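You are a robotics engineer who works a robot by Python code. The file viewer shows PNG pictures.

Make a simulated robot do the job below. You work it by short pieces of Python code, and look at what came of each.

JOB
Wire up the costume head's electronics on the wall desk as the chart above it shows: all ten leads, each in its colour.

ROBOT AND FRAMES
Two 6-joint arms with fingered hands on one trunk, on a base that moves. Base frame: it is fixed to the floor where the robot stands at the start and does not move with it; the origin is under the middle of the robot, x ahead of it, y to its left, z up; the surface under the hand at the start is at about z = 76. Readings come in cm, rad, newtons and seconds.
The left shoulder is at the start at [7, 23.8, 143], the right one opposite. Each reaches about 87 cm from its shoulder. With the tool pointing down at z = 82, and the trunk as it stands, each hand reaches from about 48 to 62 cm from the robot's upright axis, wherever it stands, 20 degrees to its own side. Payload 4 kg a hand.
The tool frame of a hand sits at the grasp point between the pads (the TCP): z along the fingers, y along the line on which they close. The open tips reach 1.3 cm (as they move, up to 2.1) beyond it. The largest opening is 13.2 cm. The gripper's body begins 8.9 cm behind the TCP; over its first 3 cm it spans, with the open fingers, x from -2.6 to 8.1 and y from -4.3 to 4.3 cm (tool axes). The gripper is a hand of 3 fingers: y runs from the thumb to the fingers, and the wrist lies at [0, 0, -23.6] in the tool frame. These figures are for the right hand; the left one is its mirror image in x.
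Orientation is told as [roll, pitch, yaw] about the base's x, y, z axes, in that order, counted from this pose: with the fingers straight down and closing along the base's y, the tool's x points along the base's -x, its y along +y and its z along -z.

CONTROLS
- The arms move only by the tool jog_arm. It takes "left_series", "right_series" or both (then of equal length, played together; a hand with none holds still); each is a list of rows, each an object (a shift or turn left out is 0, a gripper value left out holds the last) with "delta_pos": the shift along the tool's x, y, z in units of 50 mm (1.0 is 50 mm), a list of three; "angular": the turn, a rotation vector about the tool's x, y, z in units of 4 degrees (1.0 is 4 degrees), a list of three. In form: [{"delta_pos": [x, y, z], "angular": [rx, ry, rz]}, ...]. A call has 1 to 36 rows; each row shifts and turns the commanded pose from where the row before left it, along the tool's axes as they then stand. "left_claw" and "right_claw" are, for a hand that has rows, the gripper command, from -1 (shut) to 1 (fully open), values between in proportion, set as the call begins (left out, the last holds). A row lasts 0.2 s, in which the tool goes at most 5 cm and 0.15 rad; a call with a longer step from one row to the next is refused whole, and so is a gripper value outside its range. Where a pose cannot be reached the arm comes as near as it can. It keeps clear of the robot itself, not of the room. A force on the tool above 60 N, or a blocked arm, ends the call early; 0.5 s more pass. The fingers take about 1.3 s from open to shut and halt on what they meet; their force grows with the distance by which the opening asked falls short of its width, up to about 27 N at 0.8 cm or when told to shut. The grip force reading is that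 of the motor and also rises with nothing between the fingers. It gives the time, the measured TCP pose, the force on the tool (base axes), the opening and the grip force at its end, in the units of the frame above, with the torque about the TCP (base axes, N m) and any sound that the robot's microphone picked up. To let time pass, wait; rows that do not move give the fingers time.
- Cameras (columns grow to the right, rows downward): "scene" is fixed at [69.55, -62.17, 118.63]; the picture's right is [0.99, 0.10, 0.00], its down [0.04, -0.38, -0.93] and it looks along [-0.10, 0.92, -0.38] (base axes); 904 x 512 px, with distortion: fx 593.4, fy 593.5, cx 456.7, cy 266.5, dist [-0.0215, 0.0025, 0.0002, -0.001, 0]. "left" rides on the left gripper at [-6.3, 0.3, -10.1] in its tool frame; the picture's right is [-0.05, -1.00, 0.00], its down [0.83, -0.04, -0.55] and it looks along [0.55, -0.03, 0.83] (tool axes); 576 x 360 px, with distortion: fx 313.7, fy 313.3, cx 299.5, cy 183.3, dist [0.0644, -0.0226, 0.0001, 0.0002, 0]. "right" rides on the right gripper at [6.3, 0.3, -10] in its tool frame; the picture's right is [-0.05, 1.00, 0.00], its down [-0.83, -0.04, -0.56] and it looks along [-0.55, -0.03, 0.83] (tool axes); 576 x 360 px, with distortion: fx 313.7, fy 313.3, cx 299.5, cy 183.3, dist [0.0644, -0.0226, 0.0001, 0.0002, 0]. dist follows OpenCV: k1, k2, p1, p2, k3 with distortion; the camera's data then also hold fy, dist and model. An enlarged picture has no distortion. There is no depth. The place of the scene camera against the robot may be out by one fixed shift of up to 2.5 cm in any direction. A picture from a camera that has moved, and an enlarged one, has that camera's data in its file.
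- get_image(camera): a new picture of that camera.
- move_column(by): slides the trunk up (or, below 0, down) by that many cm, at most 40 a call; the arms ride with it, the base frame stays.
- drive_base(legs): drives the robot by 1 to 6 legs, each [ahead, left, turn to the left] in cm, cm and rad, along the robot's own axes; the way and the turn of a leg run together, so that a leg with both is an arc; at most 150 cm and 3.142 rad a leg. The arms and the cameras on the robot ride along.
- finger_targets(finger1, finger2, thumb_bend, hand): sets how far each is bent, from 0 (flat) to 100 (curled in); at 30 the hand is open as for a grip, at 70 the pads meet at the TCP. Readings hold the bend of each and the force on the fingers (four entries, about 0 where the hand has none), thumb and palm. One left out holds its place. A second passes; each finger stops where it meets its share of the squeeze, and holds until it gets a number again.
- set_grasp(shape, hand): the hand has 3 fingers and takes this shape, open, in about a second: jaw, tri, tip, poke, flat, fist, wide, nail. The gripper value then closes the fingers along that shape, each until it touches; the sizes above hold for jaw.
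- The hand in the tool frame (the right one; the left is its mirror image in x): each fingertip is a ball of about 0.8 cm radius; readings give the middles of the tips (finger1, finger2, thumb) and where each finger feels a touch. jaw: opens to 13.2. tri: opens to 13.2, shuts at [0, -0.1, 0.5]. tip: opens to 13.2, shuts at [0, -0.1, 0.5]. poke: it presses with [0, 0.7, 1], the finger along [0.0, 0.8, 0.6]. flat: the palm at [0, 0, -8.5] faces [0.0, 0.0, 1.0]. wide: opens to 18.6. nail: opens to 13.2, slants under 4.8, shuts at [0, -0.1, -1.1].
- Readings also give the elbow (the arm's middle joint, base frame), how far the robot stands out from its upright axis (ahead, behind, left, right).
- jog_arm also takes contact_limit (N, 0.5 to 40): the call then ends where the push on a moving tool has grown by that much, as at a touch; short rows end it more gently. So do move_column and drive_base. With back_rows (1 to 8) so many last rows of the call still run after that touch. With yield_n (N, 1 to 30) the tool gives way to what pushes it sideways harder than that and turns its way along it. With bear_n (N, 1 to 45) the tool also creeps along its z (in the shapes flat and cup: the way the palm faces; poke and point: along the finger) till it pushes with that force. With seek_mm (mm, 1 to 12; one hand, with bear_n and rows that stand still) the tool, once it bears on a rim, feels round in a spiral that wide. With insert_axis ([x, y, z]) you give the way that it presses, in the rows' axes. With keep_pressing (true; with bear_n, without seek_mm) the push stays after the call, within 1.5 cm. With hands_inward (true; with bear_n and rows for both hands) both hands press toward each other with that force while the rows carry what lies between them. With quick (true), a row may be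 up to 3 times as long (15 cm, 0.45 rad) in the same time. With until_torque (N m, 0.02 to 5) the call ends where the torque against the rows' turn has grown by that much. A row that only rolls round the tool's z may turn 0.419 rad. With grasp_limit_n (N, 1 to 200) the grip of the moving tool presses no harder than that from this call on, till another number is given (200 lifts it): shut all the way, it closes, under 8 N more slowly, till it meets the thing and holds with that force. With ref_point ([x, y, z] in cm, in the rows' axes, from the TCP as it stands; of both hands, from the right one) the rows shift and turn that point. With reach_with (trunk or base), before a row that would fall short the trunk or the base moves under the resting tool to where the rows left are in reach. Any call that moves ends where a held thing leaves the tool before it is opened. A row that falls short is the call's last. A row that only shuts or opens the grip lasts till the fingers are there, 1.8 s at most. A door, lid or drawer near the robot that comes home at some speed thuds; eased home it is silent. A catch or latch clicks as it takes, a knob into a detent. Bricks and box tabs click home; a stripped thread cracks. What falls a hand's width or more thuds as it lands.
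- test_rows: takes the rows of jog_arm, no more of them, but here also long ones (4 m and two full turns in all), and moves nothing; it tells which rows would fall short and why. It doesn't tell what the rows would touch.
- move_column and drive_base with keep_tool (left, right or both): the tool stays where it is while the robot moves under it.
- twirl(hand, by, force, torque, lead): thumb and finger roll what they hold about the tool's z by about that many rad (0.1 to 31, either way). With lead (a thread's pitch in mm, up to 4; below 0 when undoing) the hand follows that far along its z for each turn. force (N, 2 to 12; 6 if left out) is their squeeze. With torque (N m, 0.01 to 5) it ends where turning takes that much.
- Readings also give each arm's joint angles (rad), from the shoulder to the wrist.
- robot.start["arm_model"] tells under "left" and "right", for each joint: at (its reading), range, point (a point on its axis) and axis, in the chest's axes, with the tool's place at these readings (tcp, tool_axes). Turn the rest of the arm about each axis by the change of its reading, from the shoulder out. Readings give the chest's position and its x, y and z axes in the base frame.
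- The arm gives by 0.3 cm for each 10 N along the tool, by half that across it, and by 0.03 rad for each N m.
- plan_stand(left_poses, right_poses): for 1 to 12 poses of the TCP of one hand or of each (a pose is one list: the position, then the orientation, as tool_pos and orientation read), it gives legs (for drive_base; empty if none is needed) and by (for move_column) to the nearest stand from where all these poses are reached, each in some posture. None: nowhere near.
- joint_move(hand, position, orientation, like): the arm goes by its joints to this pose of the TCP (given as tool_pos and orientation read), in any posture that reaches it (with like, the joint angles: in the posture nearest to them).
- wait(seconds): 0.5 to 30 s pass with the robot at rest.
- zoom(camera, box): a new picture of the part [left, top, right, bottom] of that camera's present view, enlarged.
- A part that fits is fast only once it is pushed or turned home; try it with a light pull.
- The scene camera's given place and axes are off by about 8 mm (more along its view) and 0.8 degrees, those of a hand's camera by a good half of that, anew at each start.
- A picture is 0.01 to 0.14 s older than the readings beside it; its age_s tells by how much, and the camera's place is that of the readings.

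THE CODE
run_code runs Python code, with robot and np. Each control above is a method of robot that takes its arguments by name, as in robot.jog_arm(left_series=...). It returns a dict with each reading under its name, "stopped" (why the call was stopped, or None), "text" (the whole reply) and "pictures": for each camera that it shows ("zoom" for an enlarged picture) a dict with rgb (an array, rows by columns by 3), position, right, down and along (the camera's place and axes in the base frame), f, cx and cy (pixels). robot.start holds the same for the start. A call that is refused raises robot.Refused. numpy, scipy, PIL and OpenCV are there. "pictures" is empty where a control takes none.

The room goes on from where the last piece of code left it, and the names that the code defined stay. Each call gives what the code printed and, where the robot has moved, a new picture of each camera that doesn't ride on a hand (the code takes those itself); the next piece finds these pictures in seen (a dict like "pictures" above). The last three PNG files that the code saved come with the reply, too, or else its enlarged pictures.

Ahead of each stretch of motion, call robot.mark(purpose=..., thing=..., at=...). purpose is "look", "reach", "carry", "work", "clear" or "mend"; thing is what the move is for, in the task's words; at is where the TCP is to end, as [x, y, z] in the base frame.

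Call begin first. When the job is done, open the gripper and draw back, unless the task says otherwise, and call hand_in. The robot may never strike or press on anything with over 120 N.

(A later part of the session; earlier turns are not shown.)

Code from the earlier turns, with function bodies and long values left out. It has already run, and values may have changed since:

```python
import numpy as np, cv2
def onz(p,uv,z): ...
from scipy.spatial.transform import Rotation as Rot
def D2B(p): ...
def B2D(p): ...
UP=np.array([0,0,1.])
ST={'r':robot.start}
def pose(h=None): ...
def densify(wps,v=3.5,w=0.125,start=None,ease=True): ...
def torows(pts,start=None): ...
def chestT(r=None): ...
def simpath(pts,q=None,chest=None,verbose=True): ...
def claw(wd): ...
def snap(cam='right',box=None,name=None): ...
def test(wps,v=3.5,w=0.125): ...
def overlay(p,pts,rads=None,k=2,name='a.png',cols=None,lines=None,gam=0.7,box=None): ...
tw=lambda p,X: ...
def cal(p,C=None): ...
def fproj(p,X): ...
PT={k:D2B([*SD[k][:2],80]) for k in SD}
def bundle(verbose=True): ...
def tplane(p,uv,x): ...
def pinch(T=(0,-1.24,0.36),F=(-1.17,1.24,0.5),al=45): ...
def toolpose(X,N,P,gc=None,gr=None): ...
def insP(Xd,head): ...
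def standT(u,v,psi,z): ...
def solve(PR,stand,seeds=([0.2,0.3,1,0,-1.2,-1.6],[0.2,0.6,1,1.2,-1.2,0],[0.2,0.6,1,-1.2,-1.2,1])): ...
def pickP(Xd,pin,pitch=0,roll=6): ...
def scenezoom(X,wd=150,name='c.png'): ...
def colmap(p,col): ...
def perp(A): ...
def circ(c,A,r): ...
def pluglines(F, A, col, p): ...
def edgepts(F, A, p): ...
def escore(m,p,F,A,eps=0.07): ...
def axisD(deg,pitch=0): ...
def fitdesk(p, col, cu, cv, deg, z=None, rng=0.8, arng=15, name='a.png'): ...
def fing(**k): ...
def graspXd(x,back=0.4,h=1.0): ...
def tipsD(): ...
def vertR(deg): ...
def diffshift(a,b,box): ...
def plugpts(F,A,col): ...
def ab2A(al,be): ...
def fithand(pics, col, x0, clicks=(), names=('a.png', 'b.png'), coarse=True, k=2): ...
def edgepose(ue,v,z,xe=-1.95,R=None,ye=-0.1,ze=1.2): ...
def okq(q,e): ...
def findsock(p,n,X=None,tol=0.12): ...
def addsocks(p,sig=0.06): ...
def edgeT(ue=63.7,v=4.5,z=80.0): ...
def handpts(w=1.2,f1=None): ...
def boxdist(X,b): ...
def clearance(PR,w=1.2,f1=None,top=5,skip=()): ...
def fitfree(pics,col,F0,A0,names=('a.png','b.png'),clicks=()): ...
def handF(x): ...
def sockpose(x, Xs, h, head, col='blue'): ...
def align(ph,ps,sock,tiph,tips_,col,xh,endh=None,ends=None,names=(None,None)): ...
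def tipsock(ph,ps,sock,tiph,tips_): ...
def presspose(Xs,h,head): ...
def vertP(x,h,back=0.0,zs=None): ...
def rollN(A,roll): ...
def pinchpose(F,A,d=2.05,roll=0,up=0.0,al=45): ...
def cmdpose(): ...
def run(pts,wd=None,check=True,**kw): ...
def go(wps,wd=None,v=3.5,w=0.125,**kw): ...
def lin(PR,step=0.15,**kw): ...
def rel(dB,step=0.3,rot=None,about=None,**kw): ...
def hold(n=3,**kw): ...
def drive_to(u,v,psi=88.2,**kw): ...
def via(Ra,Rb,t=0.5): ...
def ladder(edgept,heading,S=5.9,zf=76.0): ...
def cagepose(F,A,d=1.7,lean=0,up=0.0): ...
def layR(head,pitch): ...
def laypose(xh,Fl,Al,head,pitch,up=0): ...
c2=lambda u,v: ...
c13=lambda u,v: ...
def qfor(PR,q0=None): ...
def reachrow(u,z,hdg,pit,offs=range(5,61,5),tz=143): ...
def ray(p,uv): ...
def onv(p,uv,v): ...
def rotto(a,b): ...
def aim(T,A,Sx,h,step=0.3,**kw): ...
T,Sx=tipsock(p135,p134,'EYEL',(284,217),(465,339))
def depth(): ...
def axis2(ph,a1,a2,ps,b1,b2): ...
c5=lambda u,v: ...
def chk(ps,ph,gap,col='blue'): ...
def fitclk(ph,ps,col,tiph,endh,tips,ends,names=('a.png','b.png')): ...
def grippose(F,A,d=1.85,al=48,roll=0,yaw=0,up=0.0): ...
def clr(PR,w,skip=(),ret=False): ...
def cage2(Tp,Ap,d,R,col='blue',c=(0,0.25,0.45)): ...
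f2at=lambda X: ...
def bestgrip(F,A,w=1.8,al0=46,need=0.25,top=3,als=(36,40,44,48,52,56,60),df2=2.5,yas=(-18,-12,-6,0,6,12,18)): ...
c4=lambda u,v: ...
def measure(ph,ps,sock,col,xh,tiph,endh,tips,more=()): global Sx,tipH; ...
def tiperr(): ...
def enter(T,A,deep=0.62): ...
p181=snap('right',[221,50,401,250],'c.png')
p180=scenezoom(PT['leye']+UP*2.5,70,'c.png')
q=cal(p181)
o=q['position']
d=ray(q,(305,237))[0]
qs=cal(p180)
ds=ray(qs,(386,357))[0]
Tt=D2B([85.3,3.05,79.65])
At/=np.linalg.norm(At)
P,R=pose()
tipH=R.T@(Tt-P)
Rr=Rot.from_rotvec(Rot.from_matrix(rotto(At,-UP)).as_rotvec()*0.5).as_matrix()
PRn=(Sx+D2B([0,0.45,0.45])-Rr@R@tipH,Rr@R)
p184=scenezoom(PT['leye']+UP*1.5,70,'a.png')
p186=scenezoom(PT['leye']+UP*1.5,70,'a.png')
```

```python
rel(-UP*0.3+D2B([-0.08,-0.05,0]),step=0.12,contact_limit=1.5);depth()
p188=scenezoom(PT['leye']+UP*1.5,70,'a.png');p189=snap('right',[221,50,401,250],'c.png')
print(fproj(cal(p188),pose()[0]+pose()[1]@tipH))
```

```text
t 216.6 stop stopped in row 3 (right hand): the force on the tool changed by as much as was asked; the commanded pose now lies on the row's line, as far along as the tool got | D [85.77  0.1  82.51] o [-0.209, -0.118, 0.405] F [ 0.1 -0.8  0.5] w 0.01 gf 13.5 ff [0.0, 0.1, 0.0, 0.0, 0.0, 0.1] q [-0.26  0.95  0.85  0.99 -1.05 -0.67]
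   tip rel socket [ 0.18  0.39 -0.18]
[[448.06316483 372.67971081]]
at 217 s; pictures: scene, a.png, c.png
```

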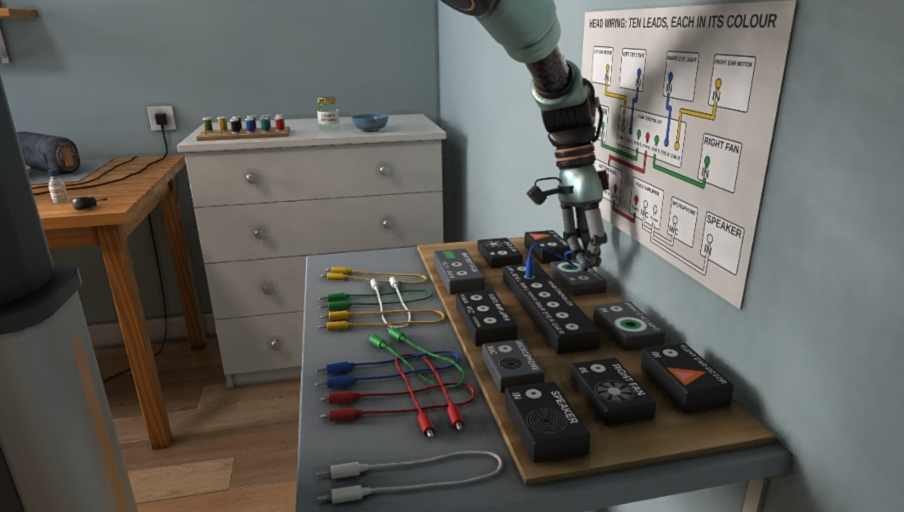

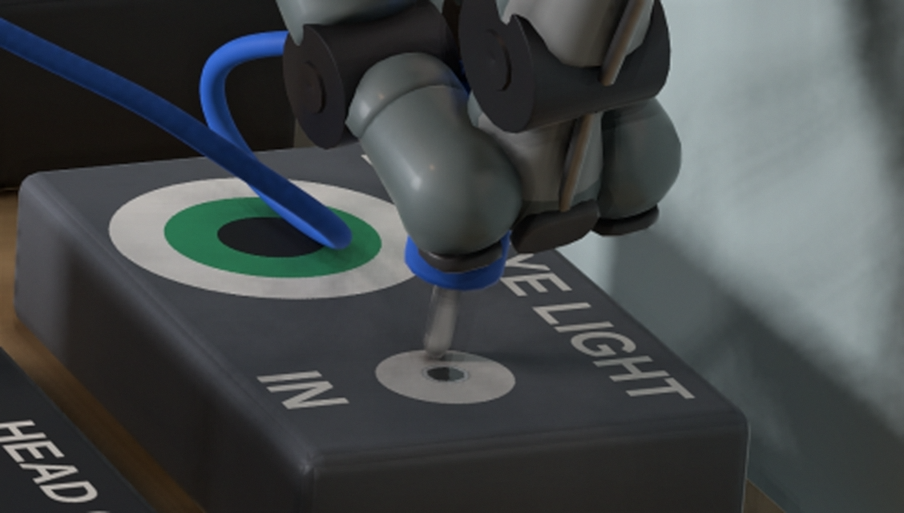

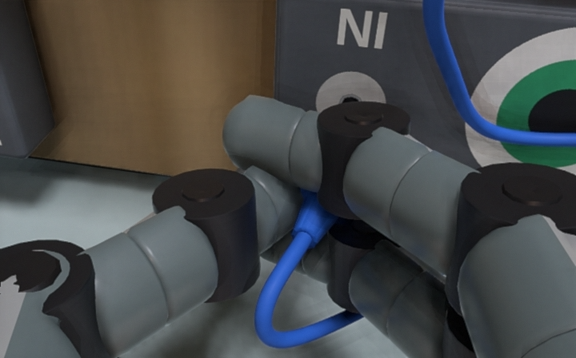

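```python
hold(1)
P,R=pose();Tt=onz(cal(p188),(435,359),Sx[2])[0];print(B2D(Tt-Sx))
tipH=R.T@(Tt-P)
q=cal(p189);o=q['position'];d=ray(q,(305,237))[0];b=(o-Tt)@d;c=((o-Tt)**2).sum()-25;E=o+d*(-b-np.sqrt(b*b-c));A=(Tt-E)/5;print(B2D(A),R.T@A,R.T@(E-P),fproj(cal(p188),Tt-A*1.4))
AH=R.T@A;Rr=rotto(A,-UP);PRn=(Sx+UP*0.25-Rr@R@tipH,Rr@R);print(qfor(PRn),B2D(PRn[0]-P))
go([(P+UP*0.3,R),PRn],v=0.3,w=0.08);depth()
p190=scenezoom(PT['leye']+UP*1.5,70,'a.png');p191=snap('right',[221,50,401,250],'c.png')
print(fproj(cal(p190),pose()[0]+pose()[1]@tipH))
```

```text
t 216.9 stop None | D [85.77  0.1  82.52] o [-0.209, -0.118, 0.405] F [-1.1  0.6  0.2] w 0.01 gf 14.3 ff [0.0, 0.0, 0.0, 0.0, 0.1, 0.0] q [-0.26  0.95  0.85  0.98 -1.05 -0.67]
[0.01382342 0.44531068 0.        ]
[-0.04282914  0.18197249 -0.98237044] [0.14161384 0.38284729 0.91289292] [-0.1330046   0.50150495 -1.57639871] [[455.43986164 264.44082278]]
(array([-0.05407908,  0.86258354,  0.75451388,  0.66824426, -1.23604001,
       -0.63894753]), np.float64(0.000719098914575994), np.float64(0.7196038782777242)) [-0.16942778  0.21582129  0.51592861]
t 218.4 stop None | D [85.59  0.25 83.05] o [-0.397, -0.141, 0.428] F [-0.2 -0.5 -0.6] w 0.01 gf 13.9 ff [0.0, 0.0, 0.0, 0.1, 0.0, 0.0] q [-0.07  0.87  0.76  0.69 -1.23 -0.64]
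   lag [-0.01 -0.06  0.01]
   tip rel socket [-0.01 -0.06  0.26]
[[451.15980353 354.91673973]]
at 218 s; pictures: scene, a.png, c.png
```

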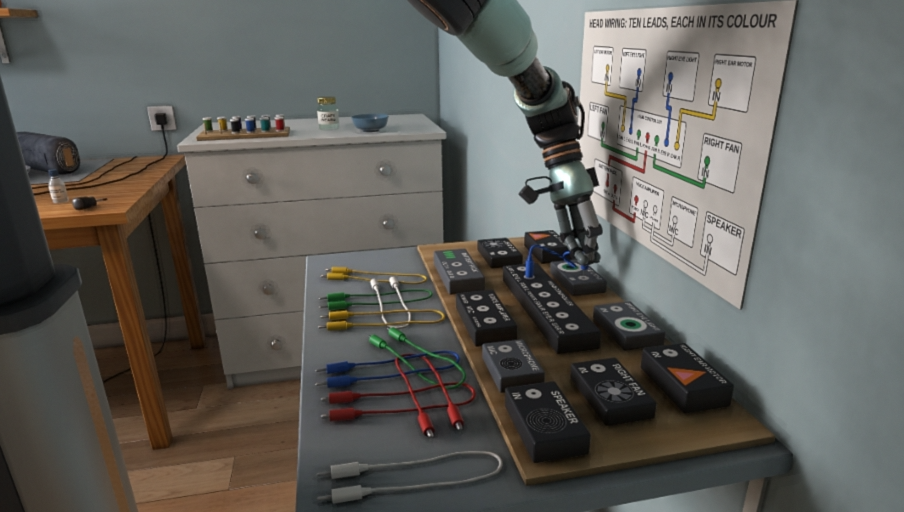

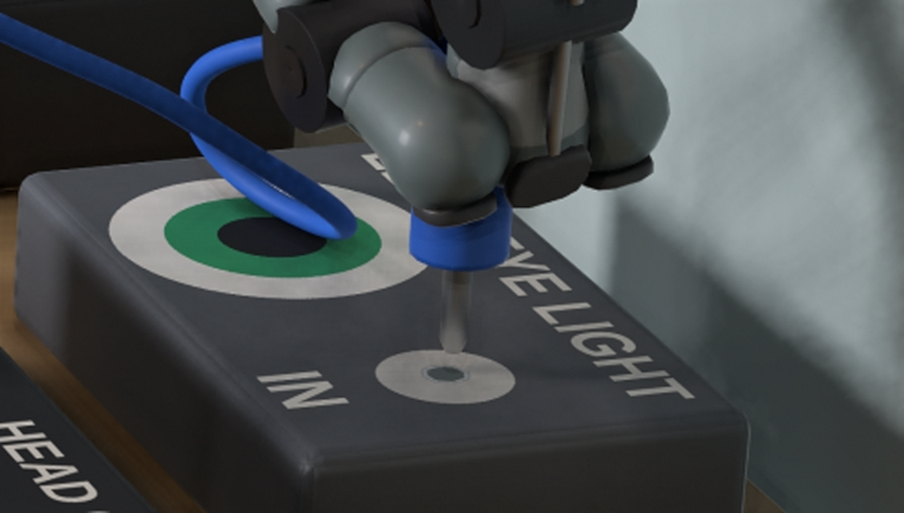

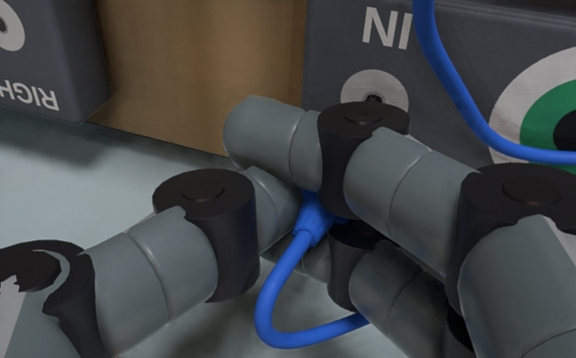

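```python
robot.mark(purpose='work',thing='blue lead plug into the left eye light',at=(pose()[0]-UP*1.6).tolist())
P,R=cmdpose();e=D2B([-0.07,0.03,0])
run([(P+e-UP*z,R) for z in (0.1,0.25,0.45,0.65,0.85,1.0)],contact_limit=5);depth()
print(ST['r']['right_fingertips'],ST['r'].get('right_touch'))
p192=scenezoom(PT['leye']+UP*1.5,70,'a.png');p193=snap('right',[221,50,401,250],'c.png')
```

```text
t 219.9 stop stopped in row 5 (right hand): the force on the tool changed by as much as was asked; the commanded pose now lies on the row's line, as far along as the tool got | D [85.71  0.34 82.74] o [-0.397, -0.141, 0.428] F [-0.2 -1.1  1.3] w 0.01 gf 20.2 ff [0.1, 0.1, 0.1, 0.0, 13.2, 0.1] q [-0.04  0.86  0.73  0.67 -1.22 -0.65]
   tip rel socket [ 0.11  0.02 -0.05]
[[1.13, -0.43, 0.23], [-1.19, -0.17, 0.34], [-0.04, -0.04, 0.09]] [None, None, [-0.01, 0.17, 0.0]]
at 220 s; pictures: scene, a.png, c.png
```

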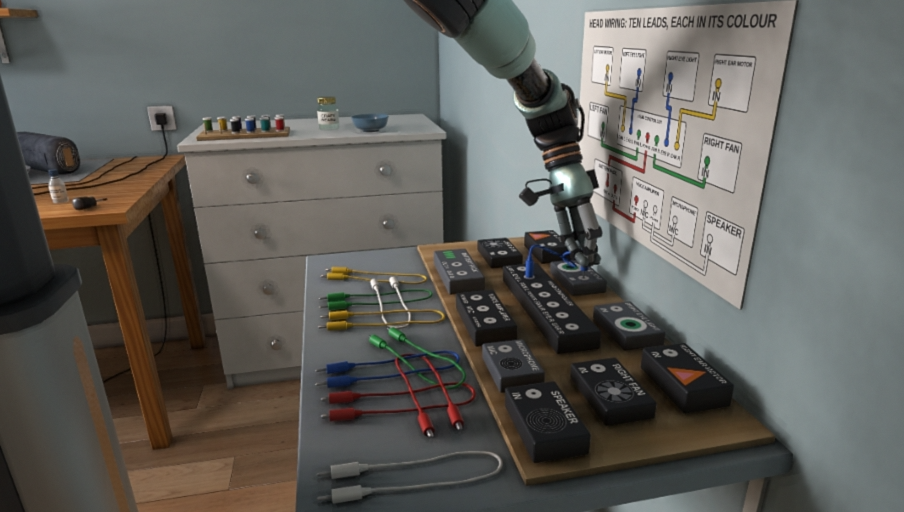

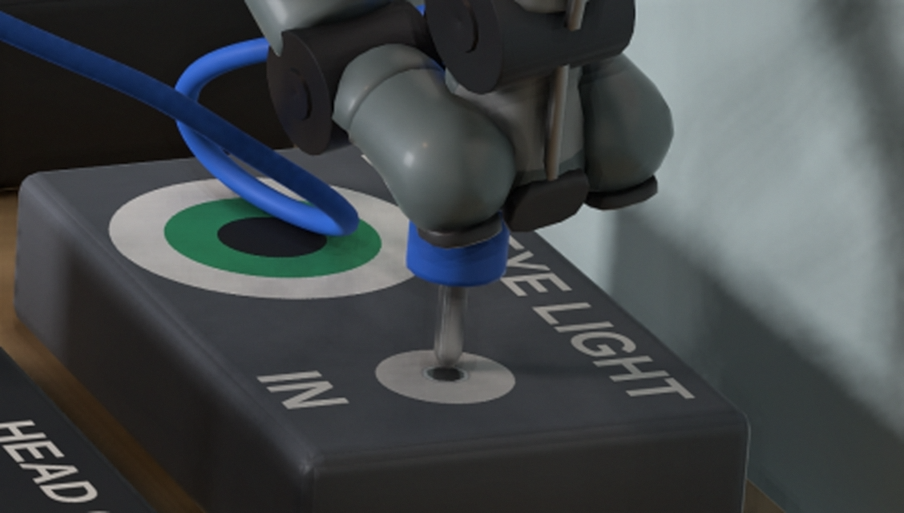

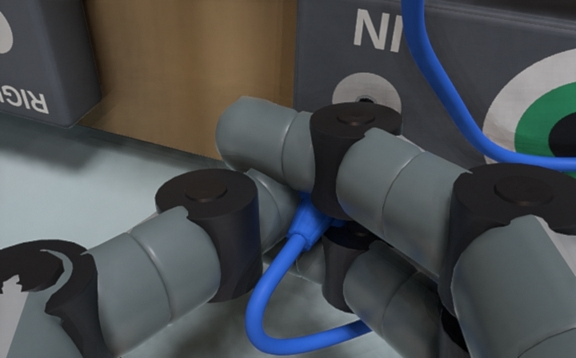

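```python
P,R=cmdpose();e=D2B([-0.13,-0.27,0])
run([(P+e*0.6+UP*0.03,R),(P+e,R)]+[(P+e-UP*z,R) for z in (0.1,0.25,0.45,0.65)],contact_limit=5);depth()
print(ST['r']['right_fingertips'],ST['r'].get('right_touch'))
p192=scenezoom(PT['leye']+UP*1.5,70,'a.png');p193=snap('right',[221,50,401,250],'c.png')
```

```text
t 221.6 stop None | D [85.42  0.13 82.07] o [-0.398, -0.142, 0.429] F [ 0.4 -0.7  2.4] w 0.01 gf 20.0 ff [0.0, 0.0, 0.0, 0.0, 14.4, 0.0] q [-0.03  0.84  0.7   0.65 -1.2  -0.66]
   lag [-0.16  0.06 -0.02]
   tip rel socket [-0.18 -0.19 -0.72]
[[1.13, -0.43, 0.23], [-1.22, -0.17, 0.28], [-0.02, -0.04, 0.21]] [None, None, [-0.06, 0.1, 0.05]]
at 222 s; pictures: scene, a.png, c.png
```

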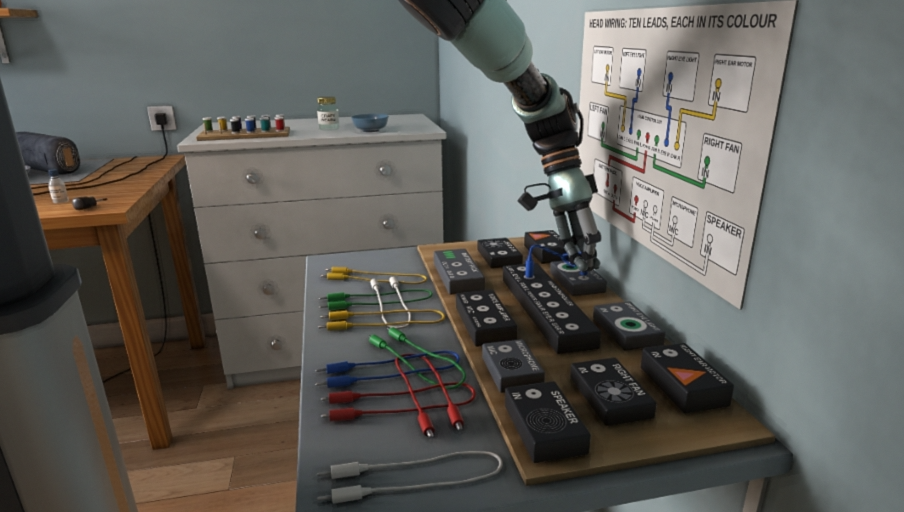

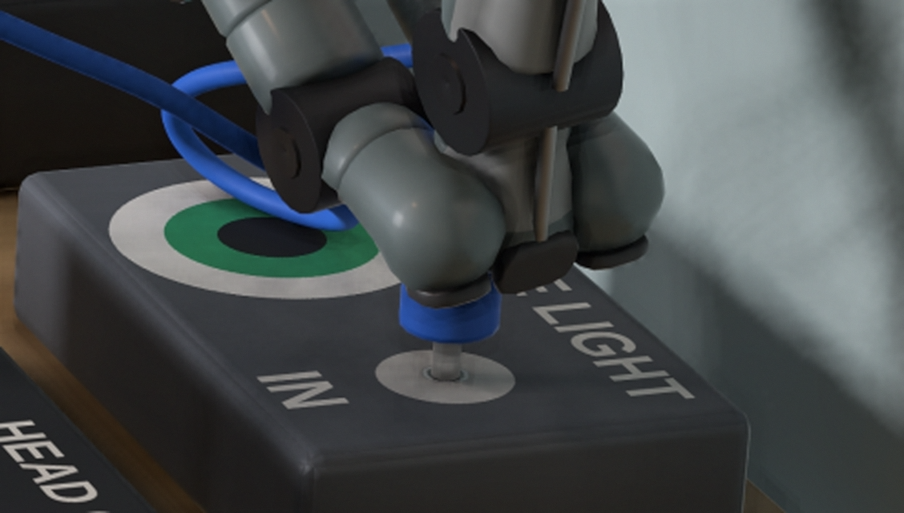

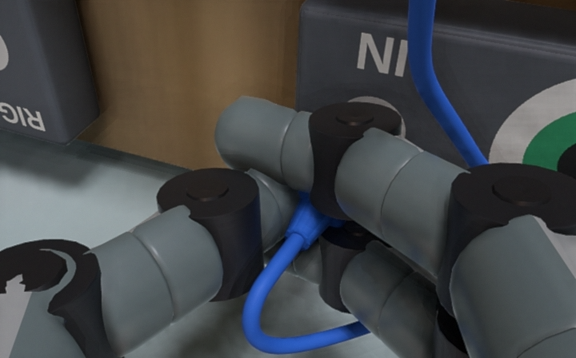

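```python
for i in range(3):
    r=rel(-UP*0.36+D2B([0.02,0.02,0]),step=0.18,contact_limit=12);d=depth()
    if r['stopped'] or r['right_force'][2]>13: break
print(ST['r']['right_fingertips'],ST['r'].get('right_touch'))
p194=scenezoom(PT['leye']+UP*1.5,70,None);p195=snap('right');chk(p194,p195,0)
```

```text
t 222.7 stop None | D [85.47  0.21 81.8 ] o [-0.398, -0.142, 0.429] F [ 0.4 -0.9  5.9] w 0.01 gf 20.0 ff [0.1, 0.1, 0.1, 0.0, 14.7, 0.1] q [-0.01  0.84  0.67  0.64 -1.19 -0.68]
   lag [-0.13  0.12  0.07]
   tip rel socket [-0.13 -0.11 -0.99]
t 223.7 stop None | D [85.42  0.22 81.53] o [-0.397, -0.144, 0.43] F [ 0.7 -1.3  5.9] w 0.01 gf 20.1 ff [0.5, 0.2, 0.0, 0.1, 15.4, 0.1] q [ 0.01  0.83  0.64  0.63 -1.18 -0.69]
   lag [-0.2   0.11  0.16]
   tip rel socket [-0.17 -0.09 -1.26]
t 224.6 stop None | D [85.41  0.2  81.28] o [-0.396, -0.144, 0.43] F [ 0.8 -0.9  7.2] w 0.01 gf 20.1 ff [1.9, 0.8, 0.0, 0.1, 0.1, 0.0] q [ 0.03  0.82  0.61  0.62 -1.17 -0.7 ]
   lag [-0.23  0.07  0.27]
   tip rel socket [-0.18 -0.12 -1.5 ]
[[1.26, -0.77, 0.15], [-1.17, -0.47, 0.21], [0.03, 0.04, 0.11]] [[0.56, 1.05, -0.98], [-0.61, 1.07, -0.97], None]
at 225 s; pictures: scene, z.png, a.png, b.png
```

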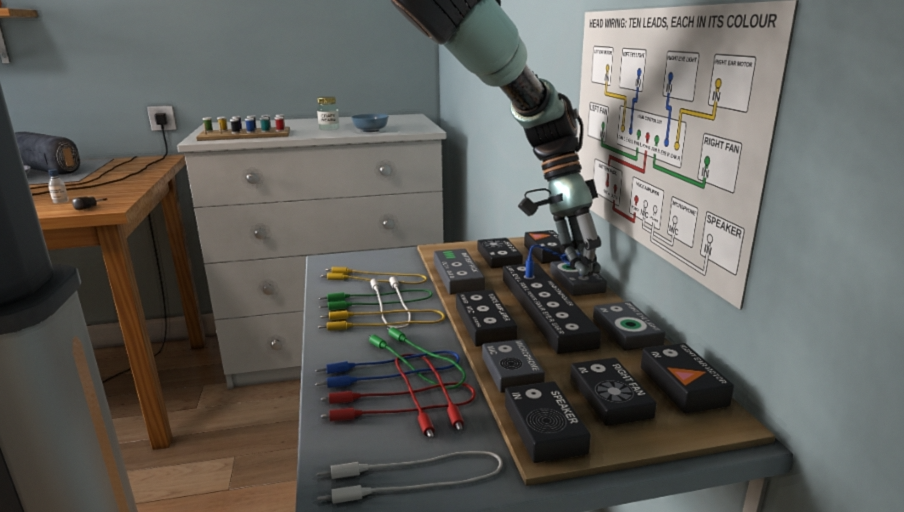

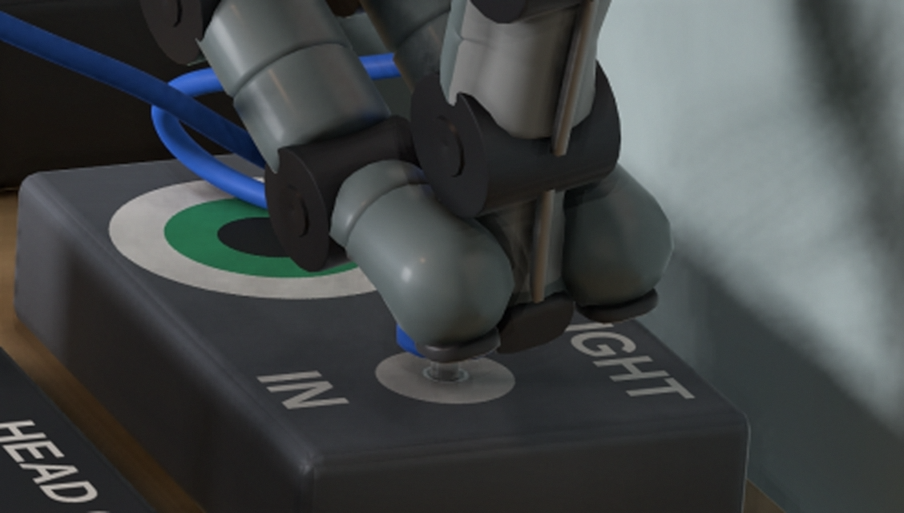

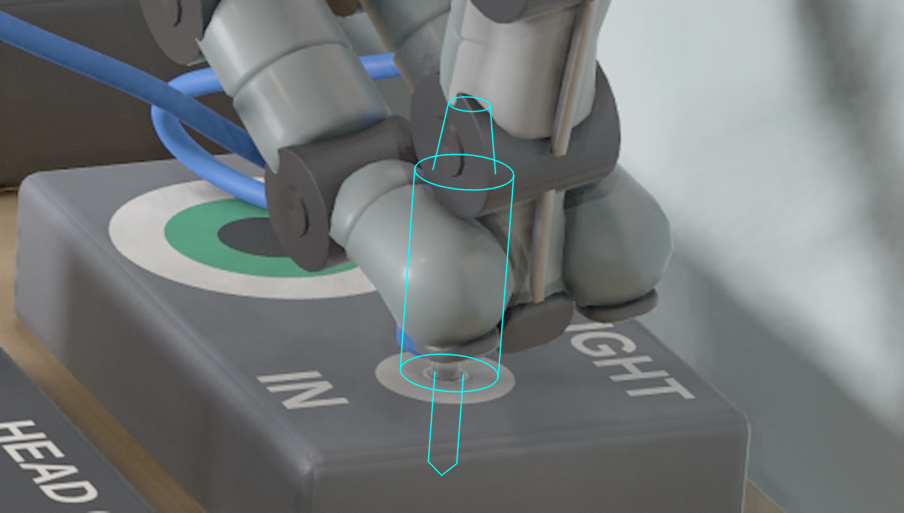

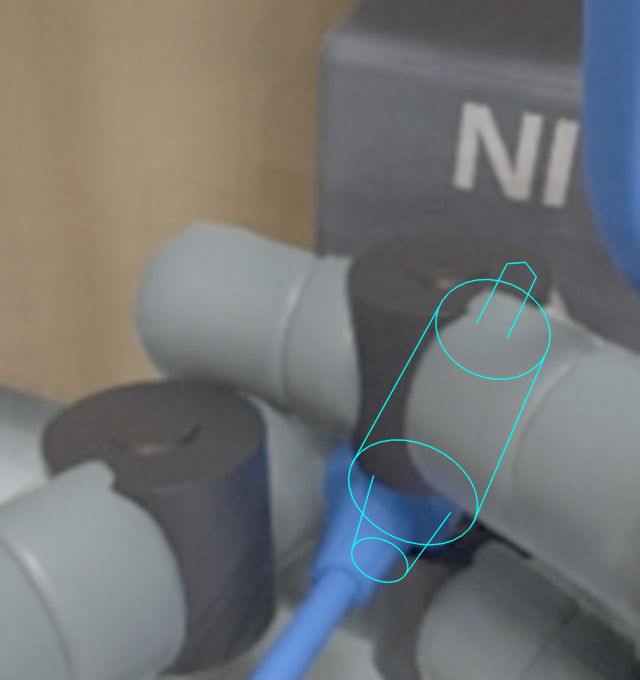

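```python
for i in range(2):
    r=rel(-UP*0.33+D2B([0.05,0.03,0]),step=0.17,contact_limit=12);d=depth()
    print(ST['r']['right_fingertips'],ST['r'].get('right_touch'))
    if r['stopped'] or r['right_force'][2]>15: break
p194=scenezoom(PT['leye']+UP*1.5,70,None);p195=snap('right');chk(p194,p195,0)
```

```text
t 225.2 stop None | D [85.56  0.23 80.93] o [-0.397, -0.145, 0.429] F [ 0.  -2.1  8.7] w 0.01 gf 20.3 ff [2.9, 1.3, 0.0, 0.0, 15.6, 0.0] q [ 0.06  0.81  0.57  0.6  -1.16 -0.72]
   lag [-0.13  0.07  0.25]
   tip rel socket [-0.03 -0.08 -1.86]
[[1.25, -0.64, 0.02], [-1.17, -0.47, 0.21], [0.03, 0.04, 0.11]] [[0.46, 1.07, -0.95], [-0.58, 1.07, -0.99], [0.0, 0.1, -0.07]]
t 226.1 stop None | D [85.57  0.25 80.62] o [-0.397, -0.144, 0.428] F [-0.2 -3.2  8.2] w 0.01 gf 20.3 ff [4.3, 1.8, 0.0, 0.1, 15.9, 0.0] q [ 0.09  0.8   0.53  0.58 -1.14 -0.74]
   lag [-0.17  0.06  0.27]
   tip rel socket [-0.02 -0.07 -2.17]
[[1.16, -0.82, 0.02], [-1.17, -0.47, 0.21], [0.03, 0.04, 0.11]] [[0.59, 1.03, -1.03], [-0.56, 1.14, -1.06], [-0.08, 0.16, 0.0]]
at 226 s; pictures: scene, z.png, a.png, b.png
```

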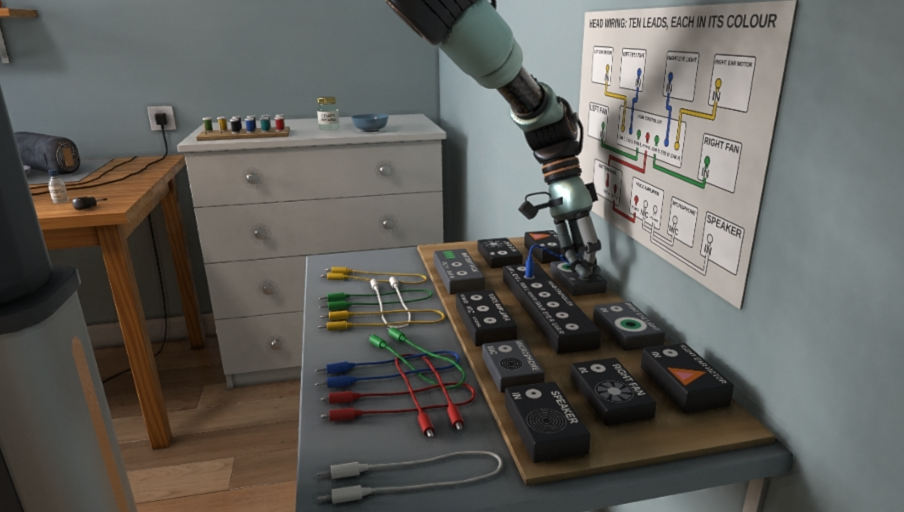

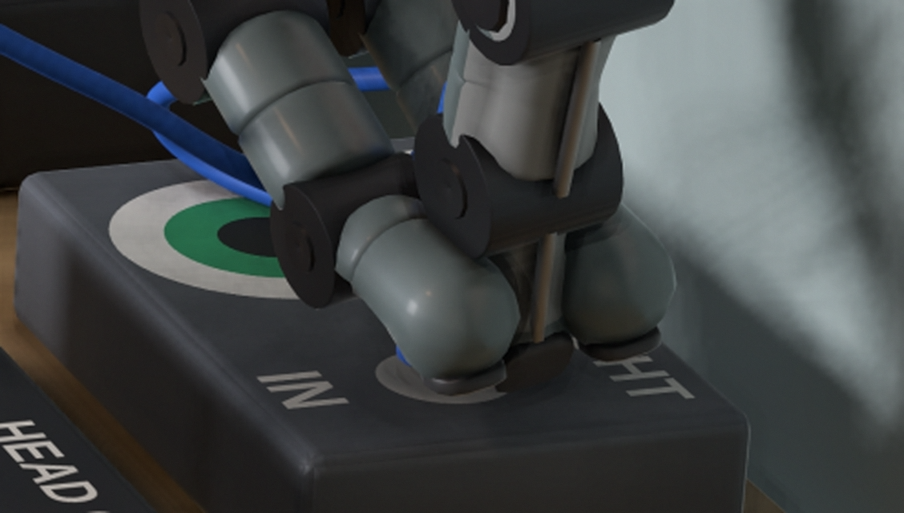

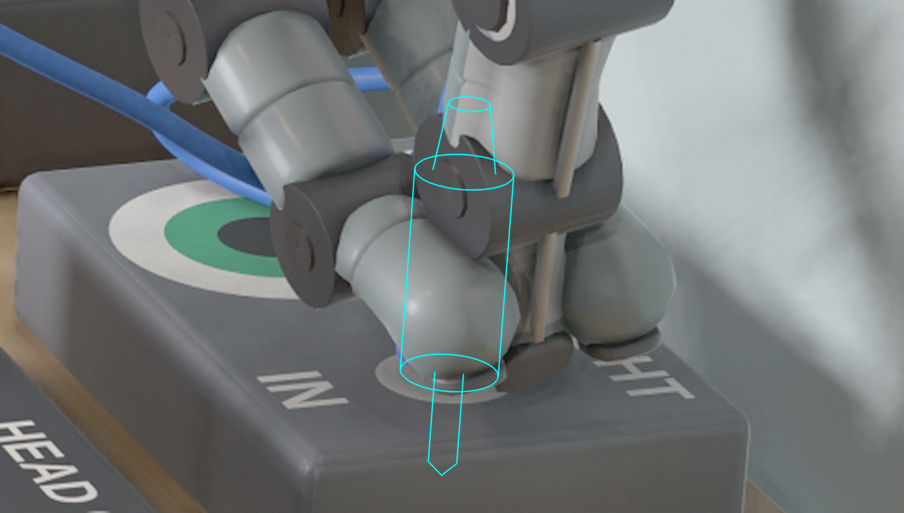

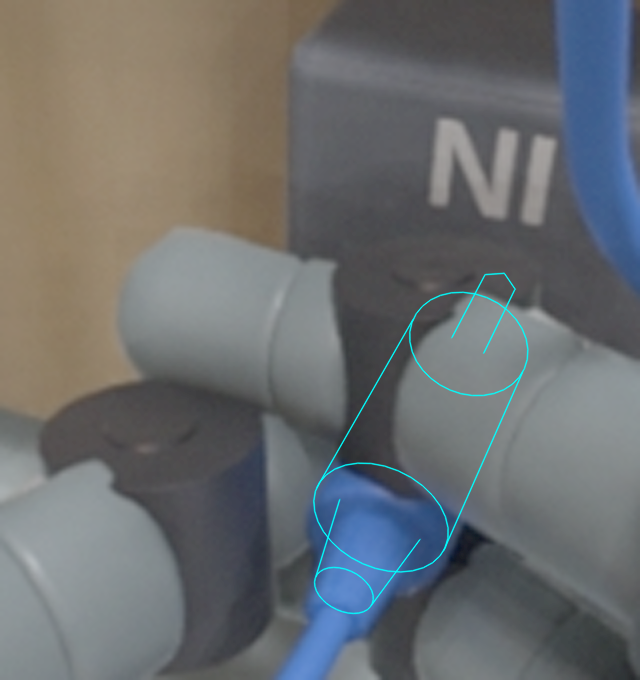

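```python
robot.mark(purpose='mend',thing='blue lead plug in the left eye light (regrip to press it home)',at=(Sx+UP*2.6).tolist())
rel(UP*0.25,step=0.25)
fing(thumb_bend=61)
rel(UP*2.4,step=0.4)
print(ST['r']['right_fingertips'],ST['r'].get('right_touch'))
p196=scenezoom(PT['leye']+UP*2.2,80,None);p197=snap('right');chk(p196,p197,0.3)
```

```text
t 226.7 stop None | D [85.54  0.25 80.57] o [-0.397, -0.142, 0.428] F [ 0.4 -1.8  4.5] w 0.01 gf 20.2 ff [4.4, 1.8, 0.0, 0.0, 15.6, 0.0] q [ 0.08  0.8   0.55  0.59 -1.14 -0.73]
   lag [-0.2   0.06 -0.03]
tips [[1.11, -1.09, -0.13], [-1.22, -0.71, 0.03], [0.03, -0.73, 0.0]] [78.0, 77.0, 74.0] ff [3.9, 1.3, 0.1, 0.0, 0.0, 0.0] gf 2.1 F [1.  0.7 0.1] None
t 229.8 stop stopped in row 6 (right hand): the held thing left the tool; the commanded pose is now the measured one | D [85.54  0.17 82.09] o [-0.396, -0.141, 0.43] F [0.3 0.1 1.5] w 0.01 gf 0.6 ff [0.6, 2.1, 0.0, 0.0, 0.1, 0.0] q [-0.02  0.84  0.69  0.65 -1.2  -0.67]
   >> stopped in row 6 (right hand): the held thing left the tool; the commanded pose is now the measured one
[[1.11, -1.09, -0.13], [-1.17, -0.61, 0.1], [0.02, -1.53, 0.07]] [[0.64, 1.12, -0.52], [-0.59, 0.44, -0.21], None]
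at 230 s; pictures: scene, z.png, a.png, b.png
```

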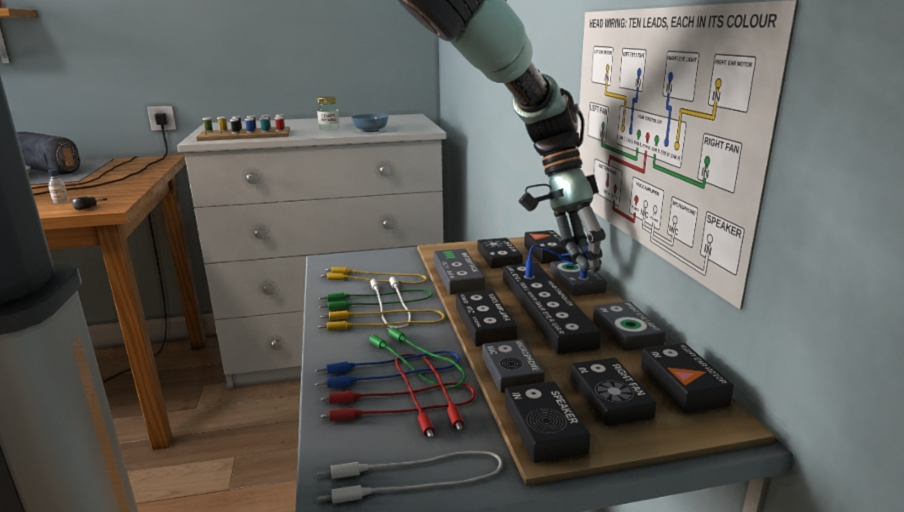

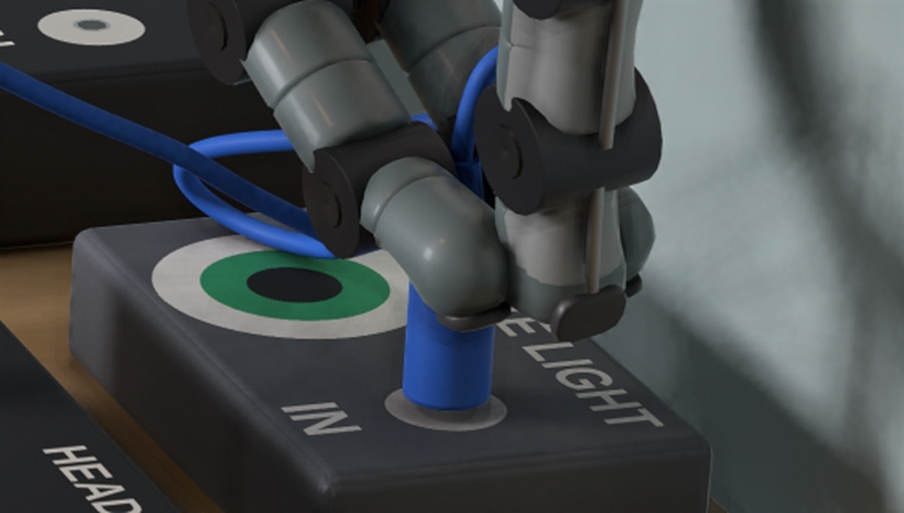

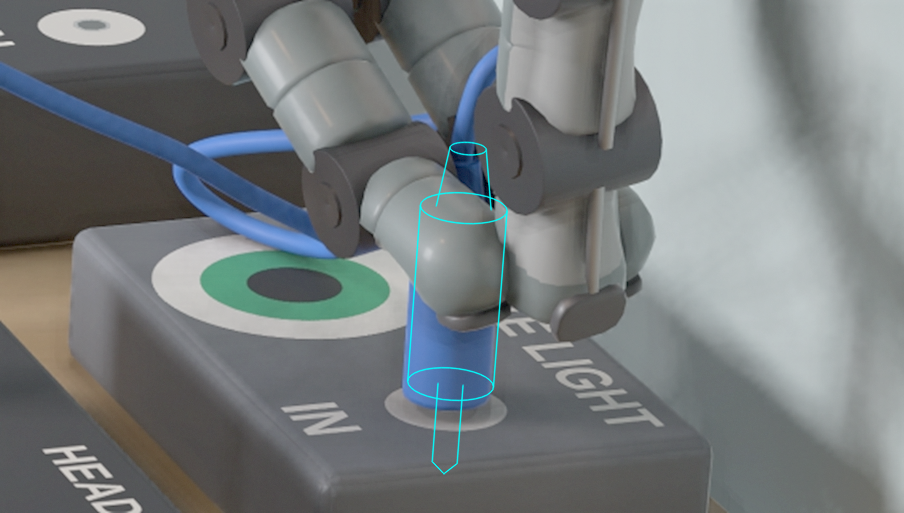

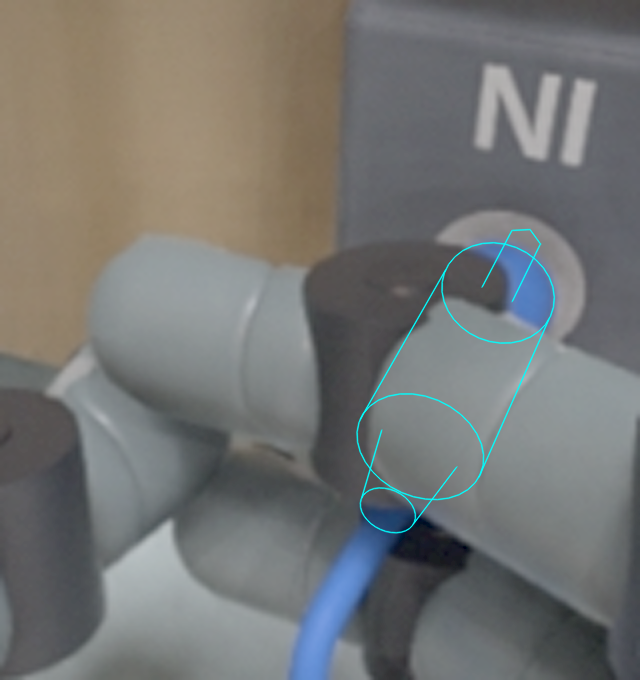

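```python
rel(UP*1.1,step=0.4)
def seatpose(S,gap,d,al,head,cy=0.15):
    R=layR(head,al);return S+UP*(gap+d)-R@np.array([0,cy,0.45]),R
PRu=seatpose(Sx,0.17,4.0,30,190,cy=0);PRd=seatpose(Sx,0.17,1.9,30,190,cy=0.05)
P,R=cmdpose()
hold(2,right_claw=claw(2.2))
go([PRu],v=0.6,w=0.11)
lin(PRd,step=0.45,contact_limit=3,wd=1.9)
p198=scenezoom(PT['leye']+UP*2.2,80,None);p199=snap('right');chk(p198,p199,0.17)
P,R=pose()
for t in ST['r']['right_fingertips']: print(B2D(P+R@t-Sx).round(2))
```

```text
t 230.8 stop stopped in row 3 (right hand): the held thing left the tool; the commanded pose is now the measured one | D [85.44  0.2  82.44] o [-0.396, -0.141, 0.43] F [0.2 0.3 0.1] w 0.62 gf 0.5 ff [0.0, 0.1, 0.0, 0.0, 0.0, 0.0] q [-0.05  0.85  0.73  0.67 -1.22 -0.65]
   >> stopped in row 3 (right hand): the held thing left the tool; the commanded pose is now the measured one
t 232.1 stop None | D [85.47 -0.68 83.14] o [-0.406, -0.145, 0.43] F [ -1.4 -11.7  17.1] w 2.34 gf 0.1 ff [15.4, 12.6, 0.0, 0.1, 0.0, 0.0] q [-0.07  0.87  0.75  0.68 -1.23 -0.65]
t 234.0 stop None | D [84.98  2.24 82.87] o [0.011, -0.518, 0.486] F [-0.9 -0.  -0.6] w 2.24 gf 0.0 ff [0.0, 0.1, 0.1, 0.1, 0.1, 0.1] q [-0.65  0.97  1.29  0.41 -0.65  0.07]
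   lag [-0.23  0.9  -0.74]
t 235.1 stop stopped in row 3 (right hand): the force on the tool changed by as much as was asked; the commanded pose now lies on the row's line, as far along as the tool got | D [85.03  2.04 82.78] o [0.009, -0.516, 0.486] F [-0.6 -0.3  0.8] w 1.85 gf 0.1 ff [0.0, 0.0, 0.0, 0.0, 1.2, 0.0] q [-0.64  0.96  1.28  0.41 -0.64  0.06]
[-1.47  2.15  2.61]
[0.54 2.67 3.89]
[ 0.21 -1.28  3.33]
at 235 s; pictures: scene, z.png, a.png, b.png
```

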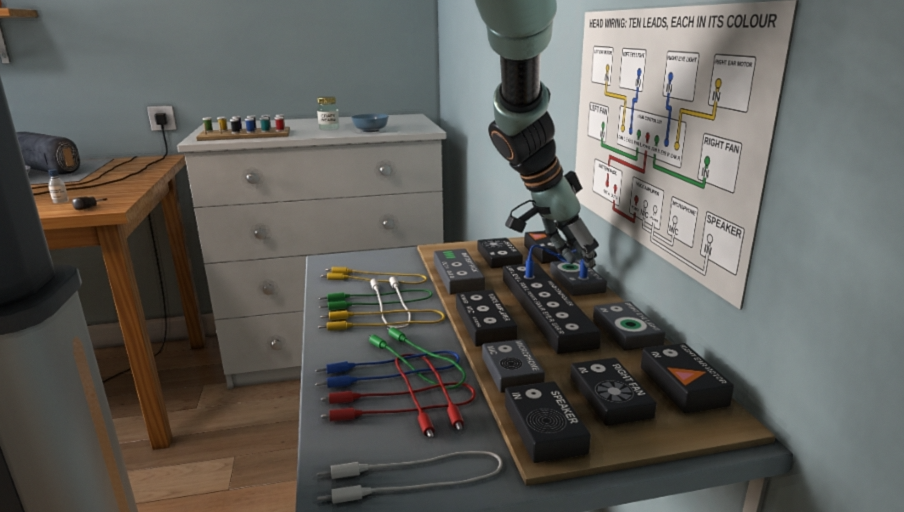

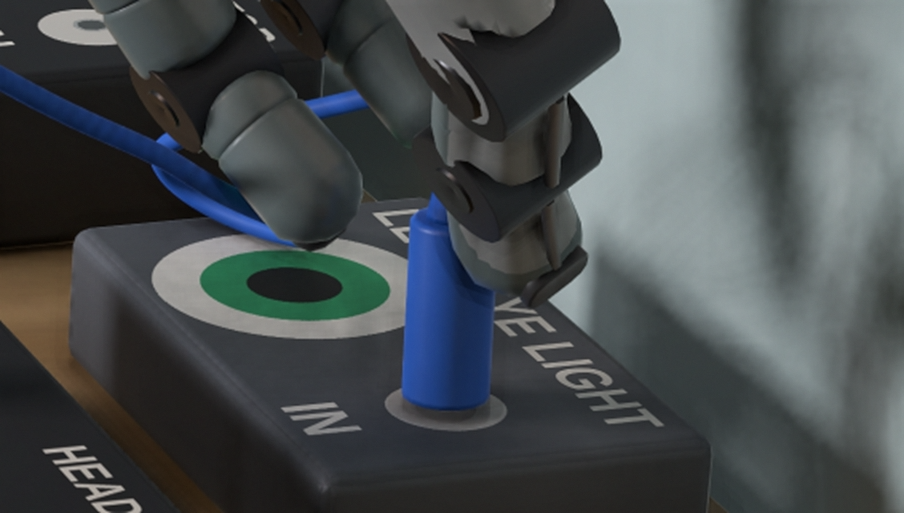

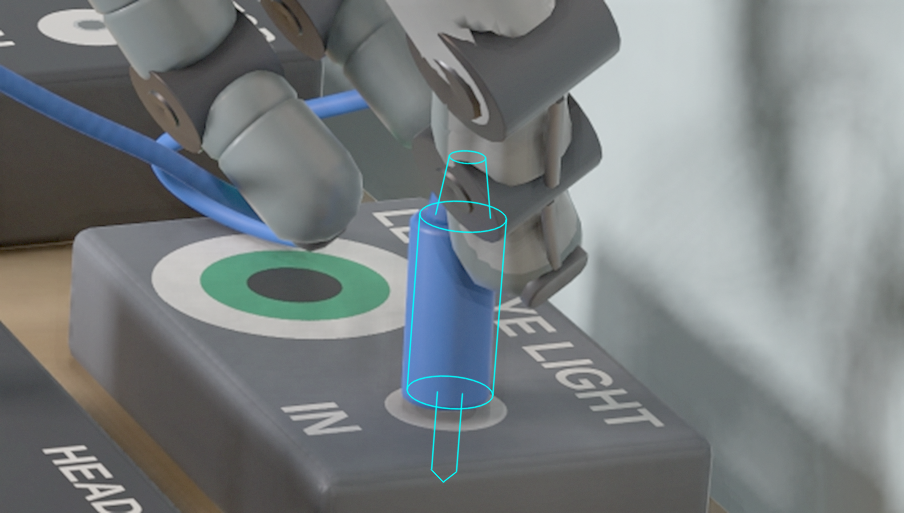

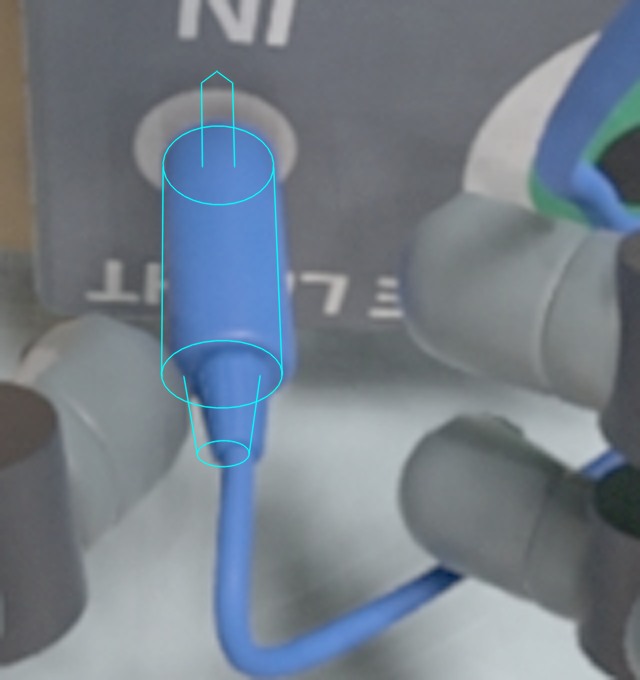

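```python
PRd=seatpose(Sx+D2B([-0.08,0.06,0]),0.17,1.85,30,190,cy=0.05)
go([(PRd[0]+UP*1.1,PRd[1]),PRd],v=0.4,contact_limit=3)
P,R=pose()
for t in ST['r']['right_fingertips']: print(B2D(P+R@t-Sx).round(2))
robot.mark(purpose='work',thing='blue lead plug into the left eye light',at=(PRd[0]-UP*0.3).tolist())
hold(2,right_claw=-1,grasp_limit_n=18)
print(ST['r']['right_fingertips'],ST['r'].get('right_touch'))
p200=scenezoom(PT['leye']+UP*2.2,80,None);p201=snap('right');chk(p200,p201,0.17)
```

```text
t 236.7 stop None | D [85.14  1.6  81.19] o [0.004, -0.526, 0.487] F [-0.6 -0.5  0.4] w 1.98 gf 0.0 ff [0.0, 0.0, 0.1, 0.0, 0.1, 0.0] q [-0.6   0.9   1.22  0.37 -0.62  0.02]
   lag [ 0.    0.25 -0.27]
[-1.35  1.7   1.01]
[0.65 2.22 2.3 ]
[ 0.23 -1.6   1.74]
t 238.4 stop None | D [85.17  1.58 81.18] o [0.003, -0.524, 0.487] F [-0.9  0.6 -0.1] w 0.19 gf 12.6 ff [8.0, 4.7, 0.0, 0.0, 11.7, 0.0] q [-0.6   0.9   1.22  0.37 -0.62  0.01]
[[1.23, 0.67, 0.46], [-1.2, 0.13, 0.55], [0.03, -1.45, 0.33]] [[0.8, 0.11, 0.78], [-0.69, 0.07, 0.02], [0.04, -0.82, 0.39]]
at 238 s; pictures: scene, z.png, a.png, b.png
```

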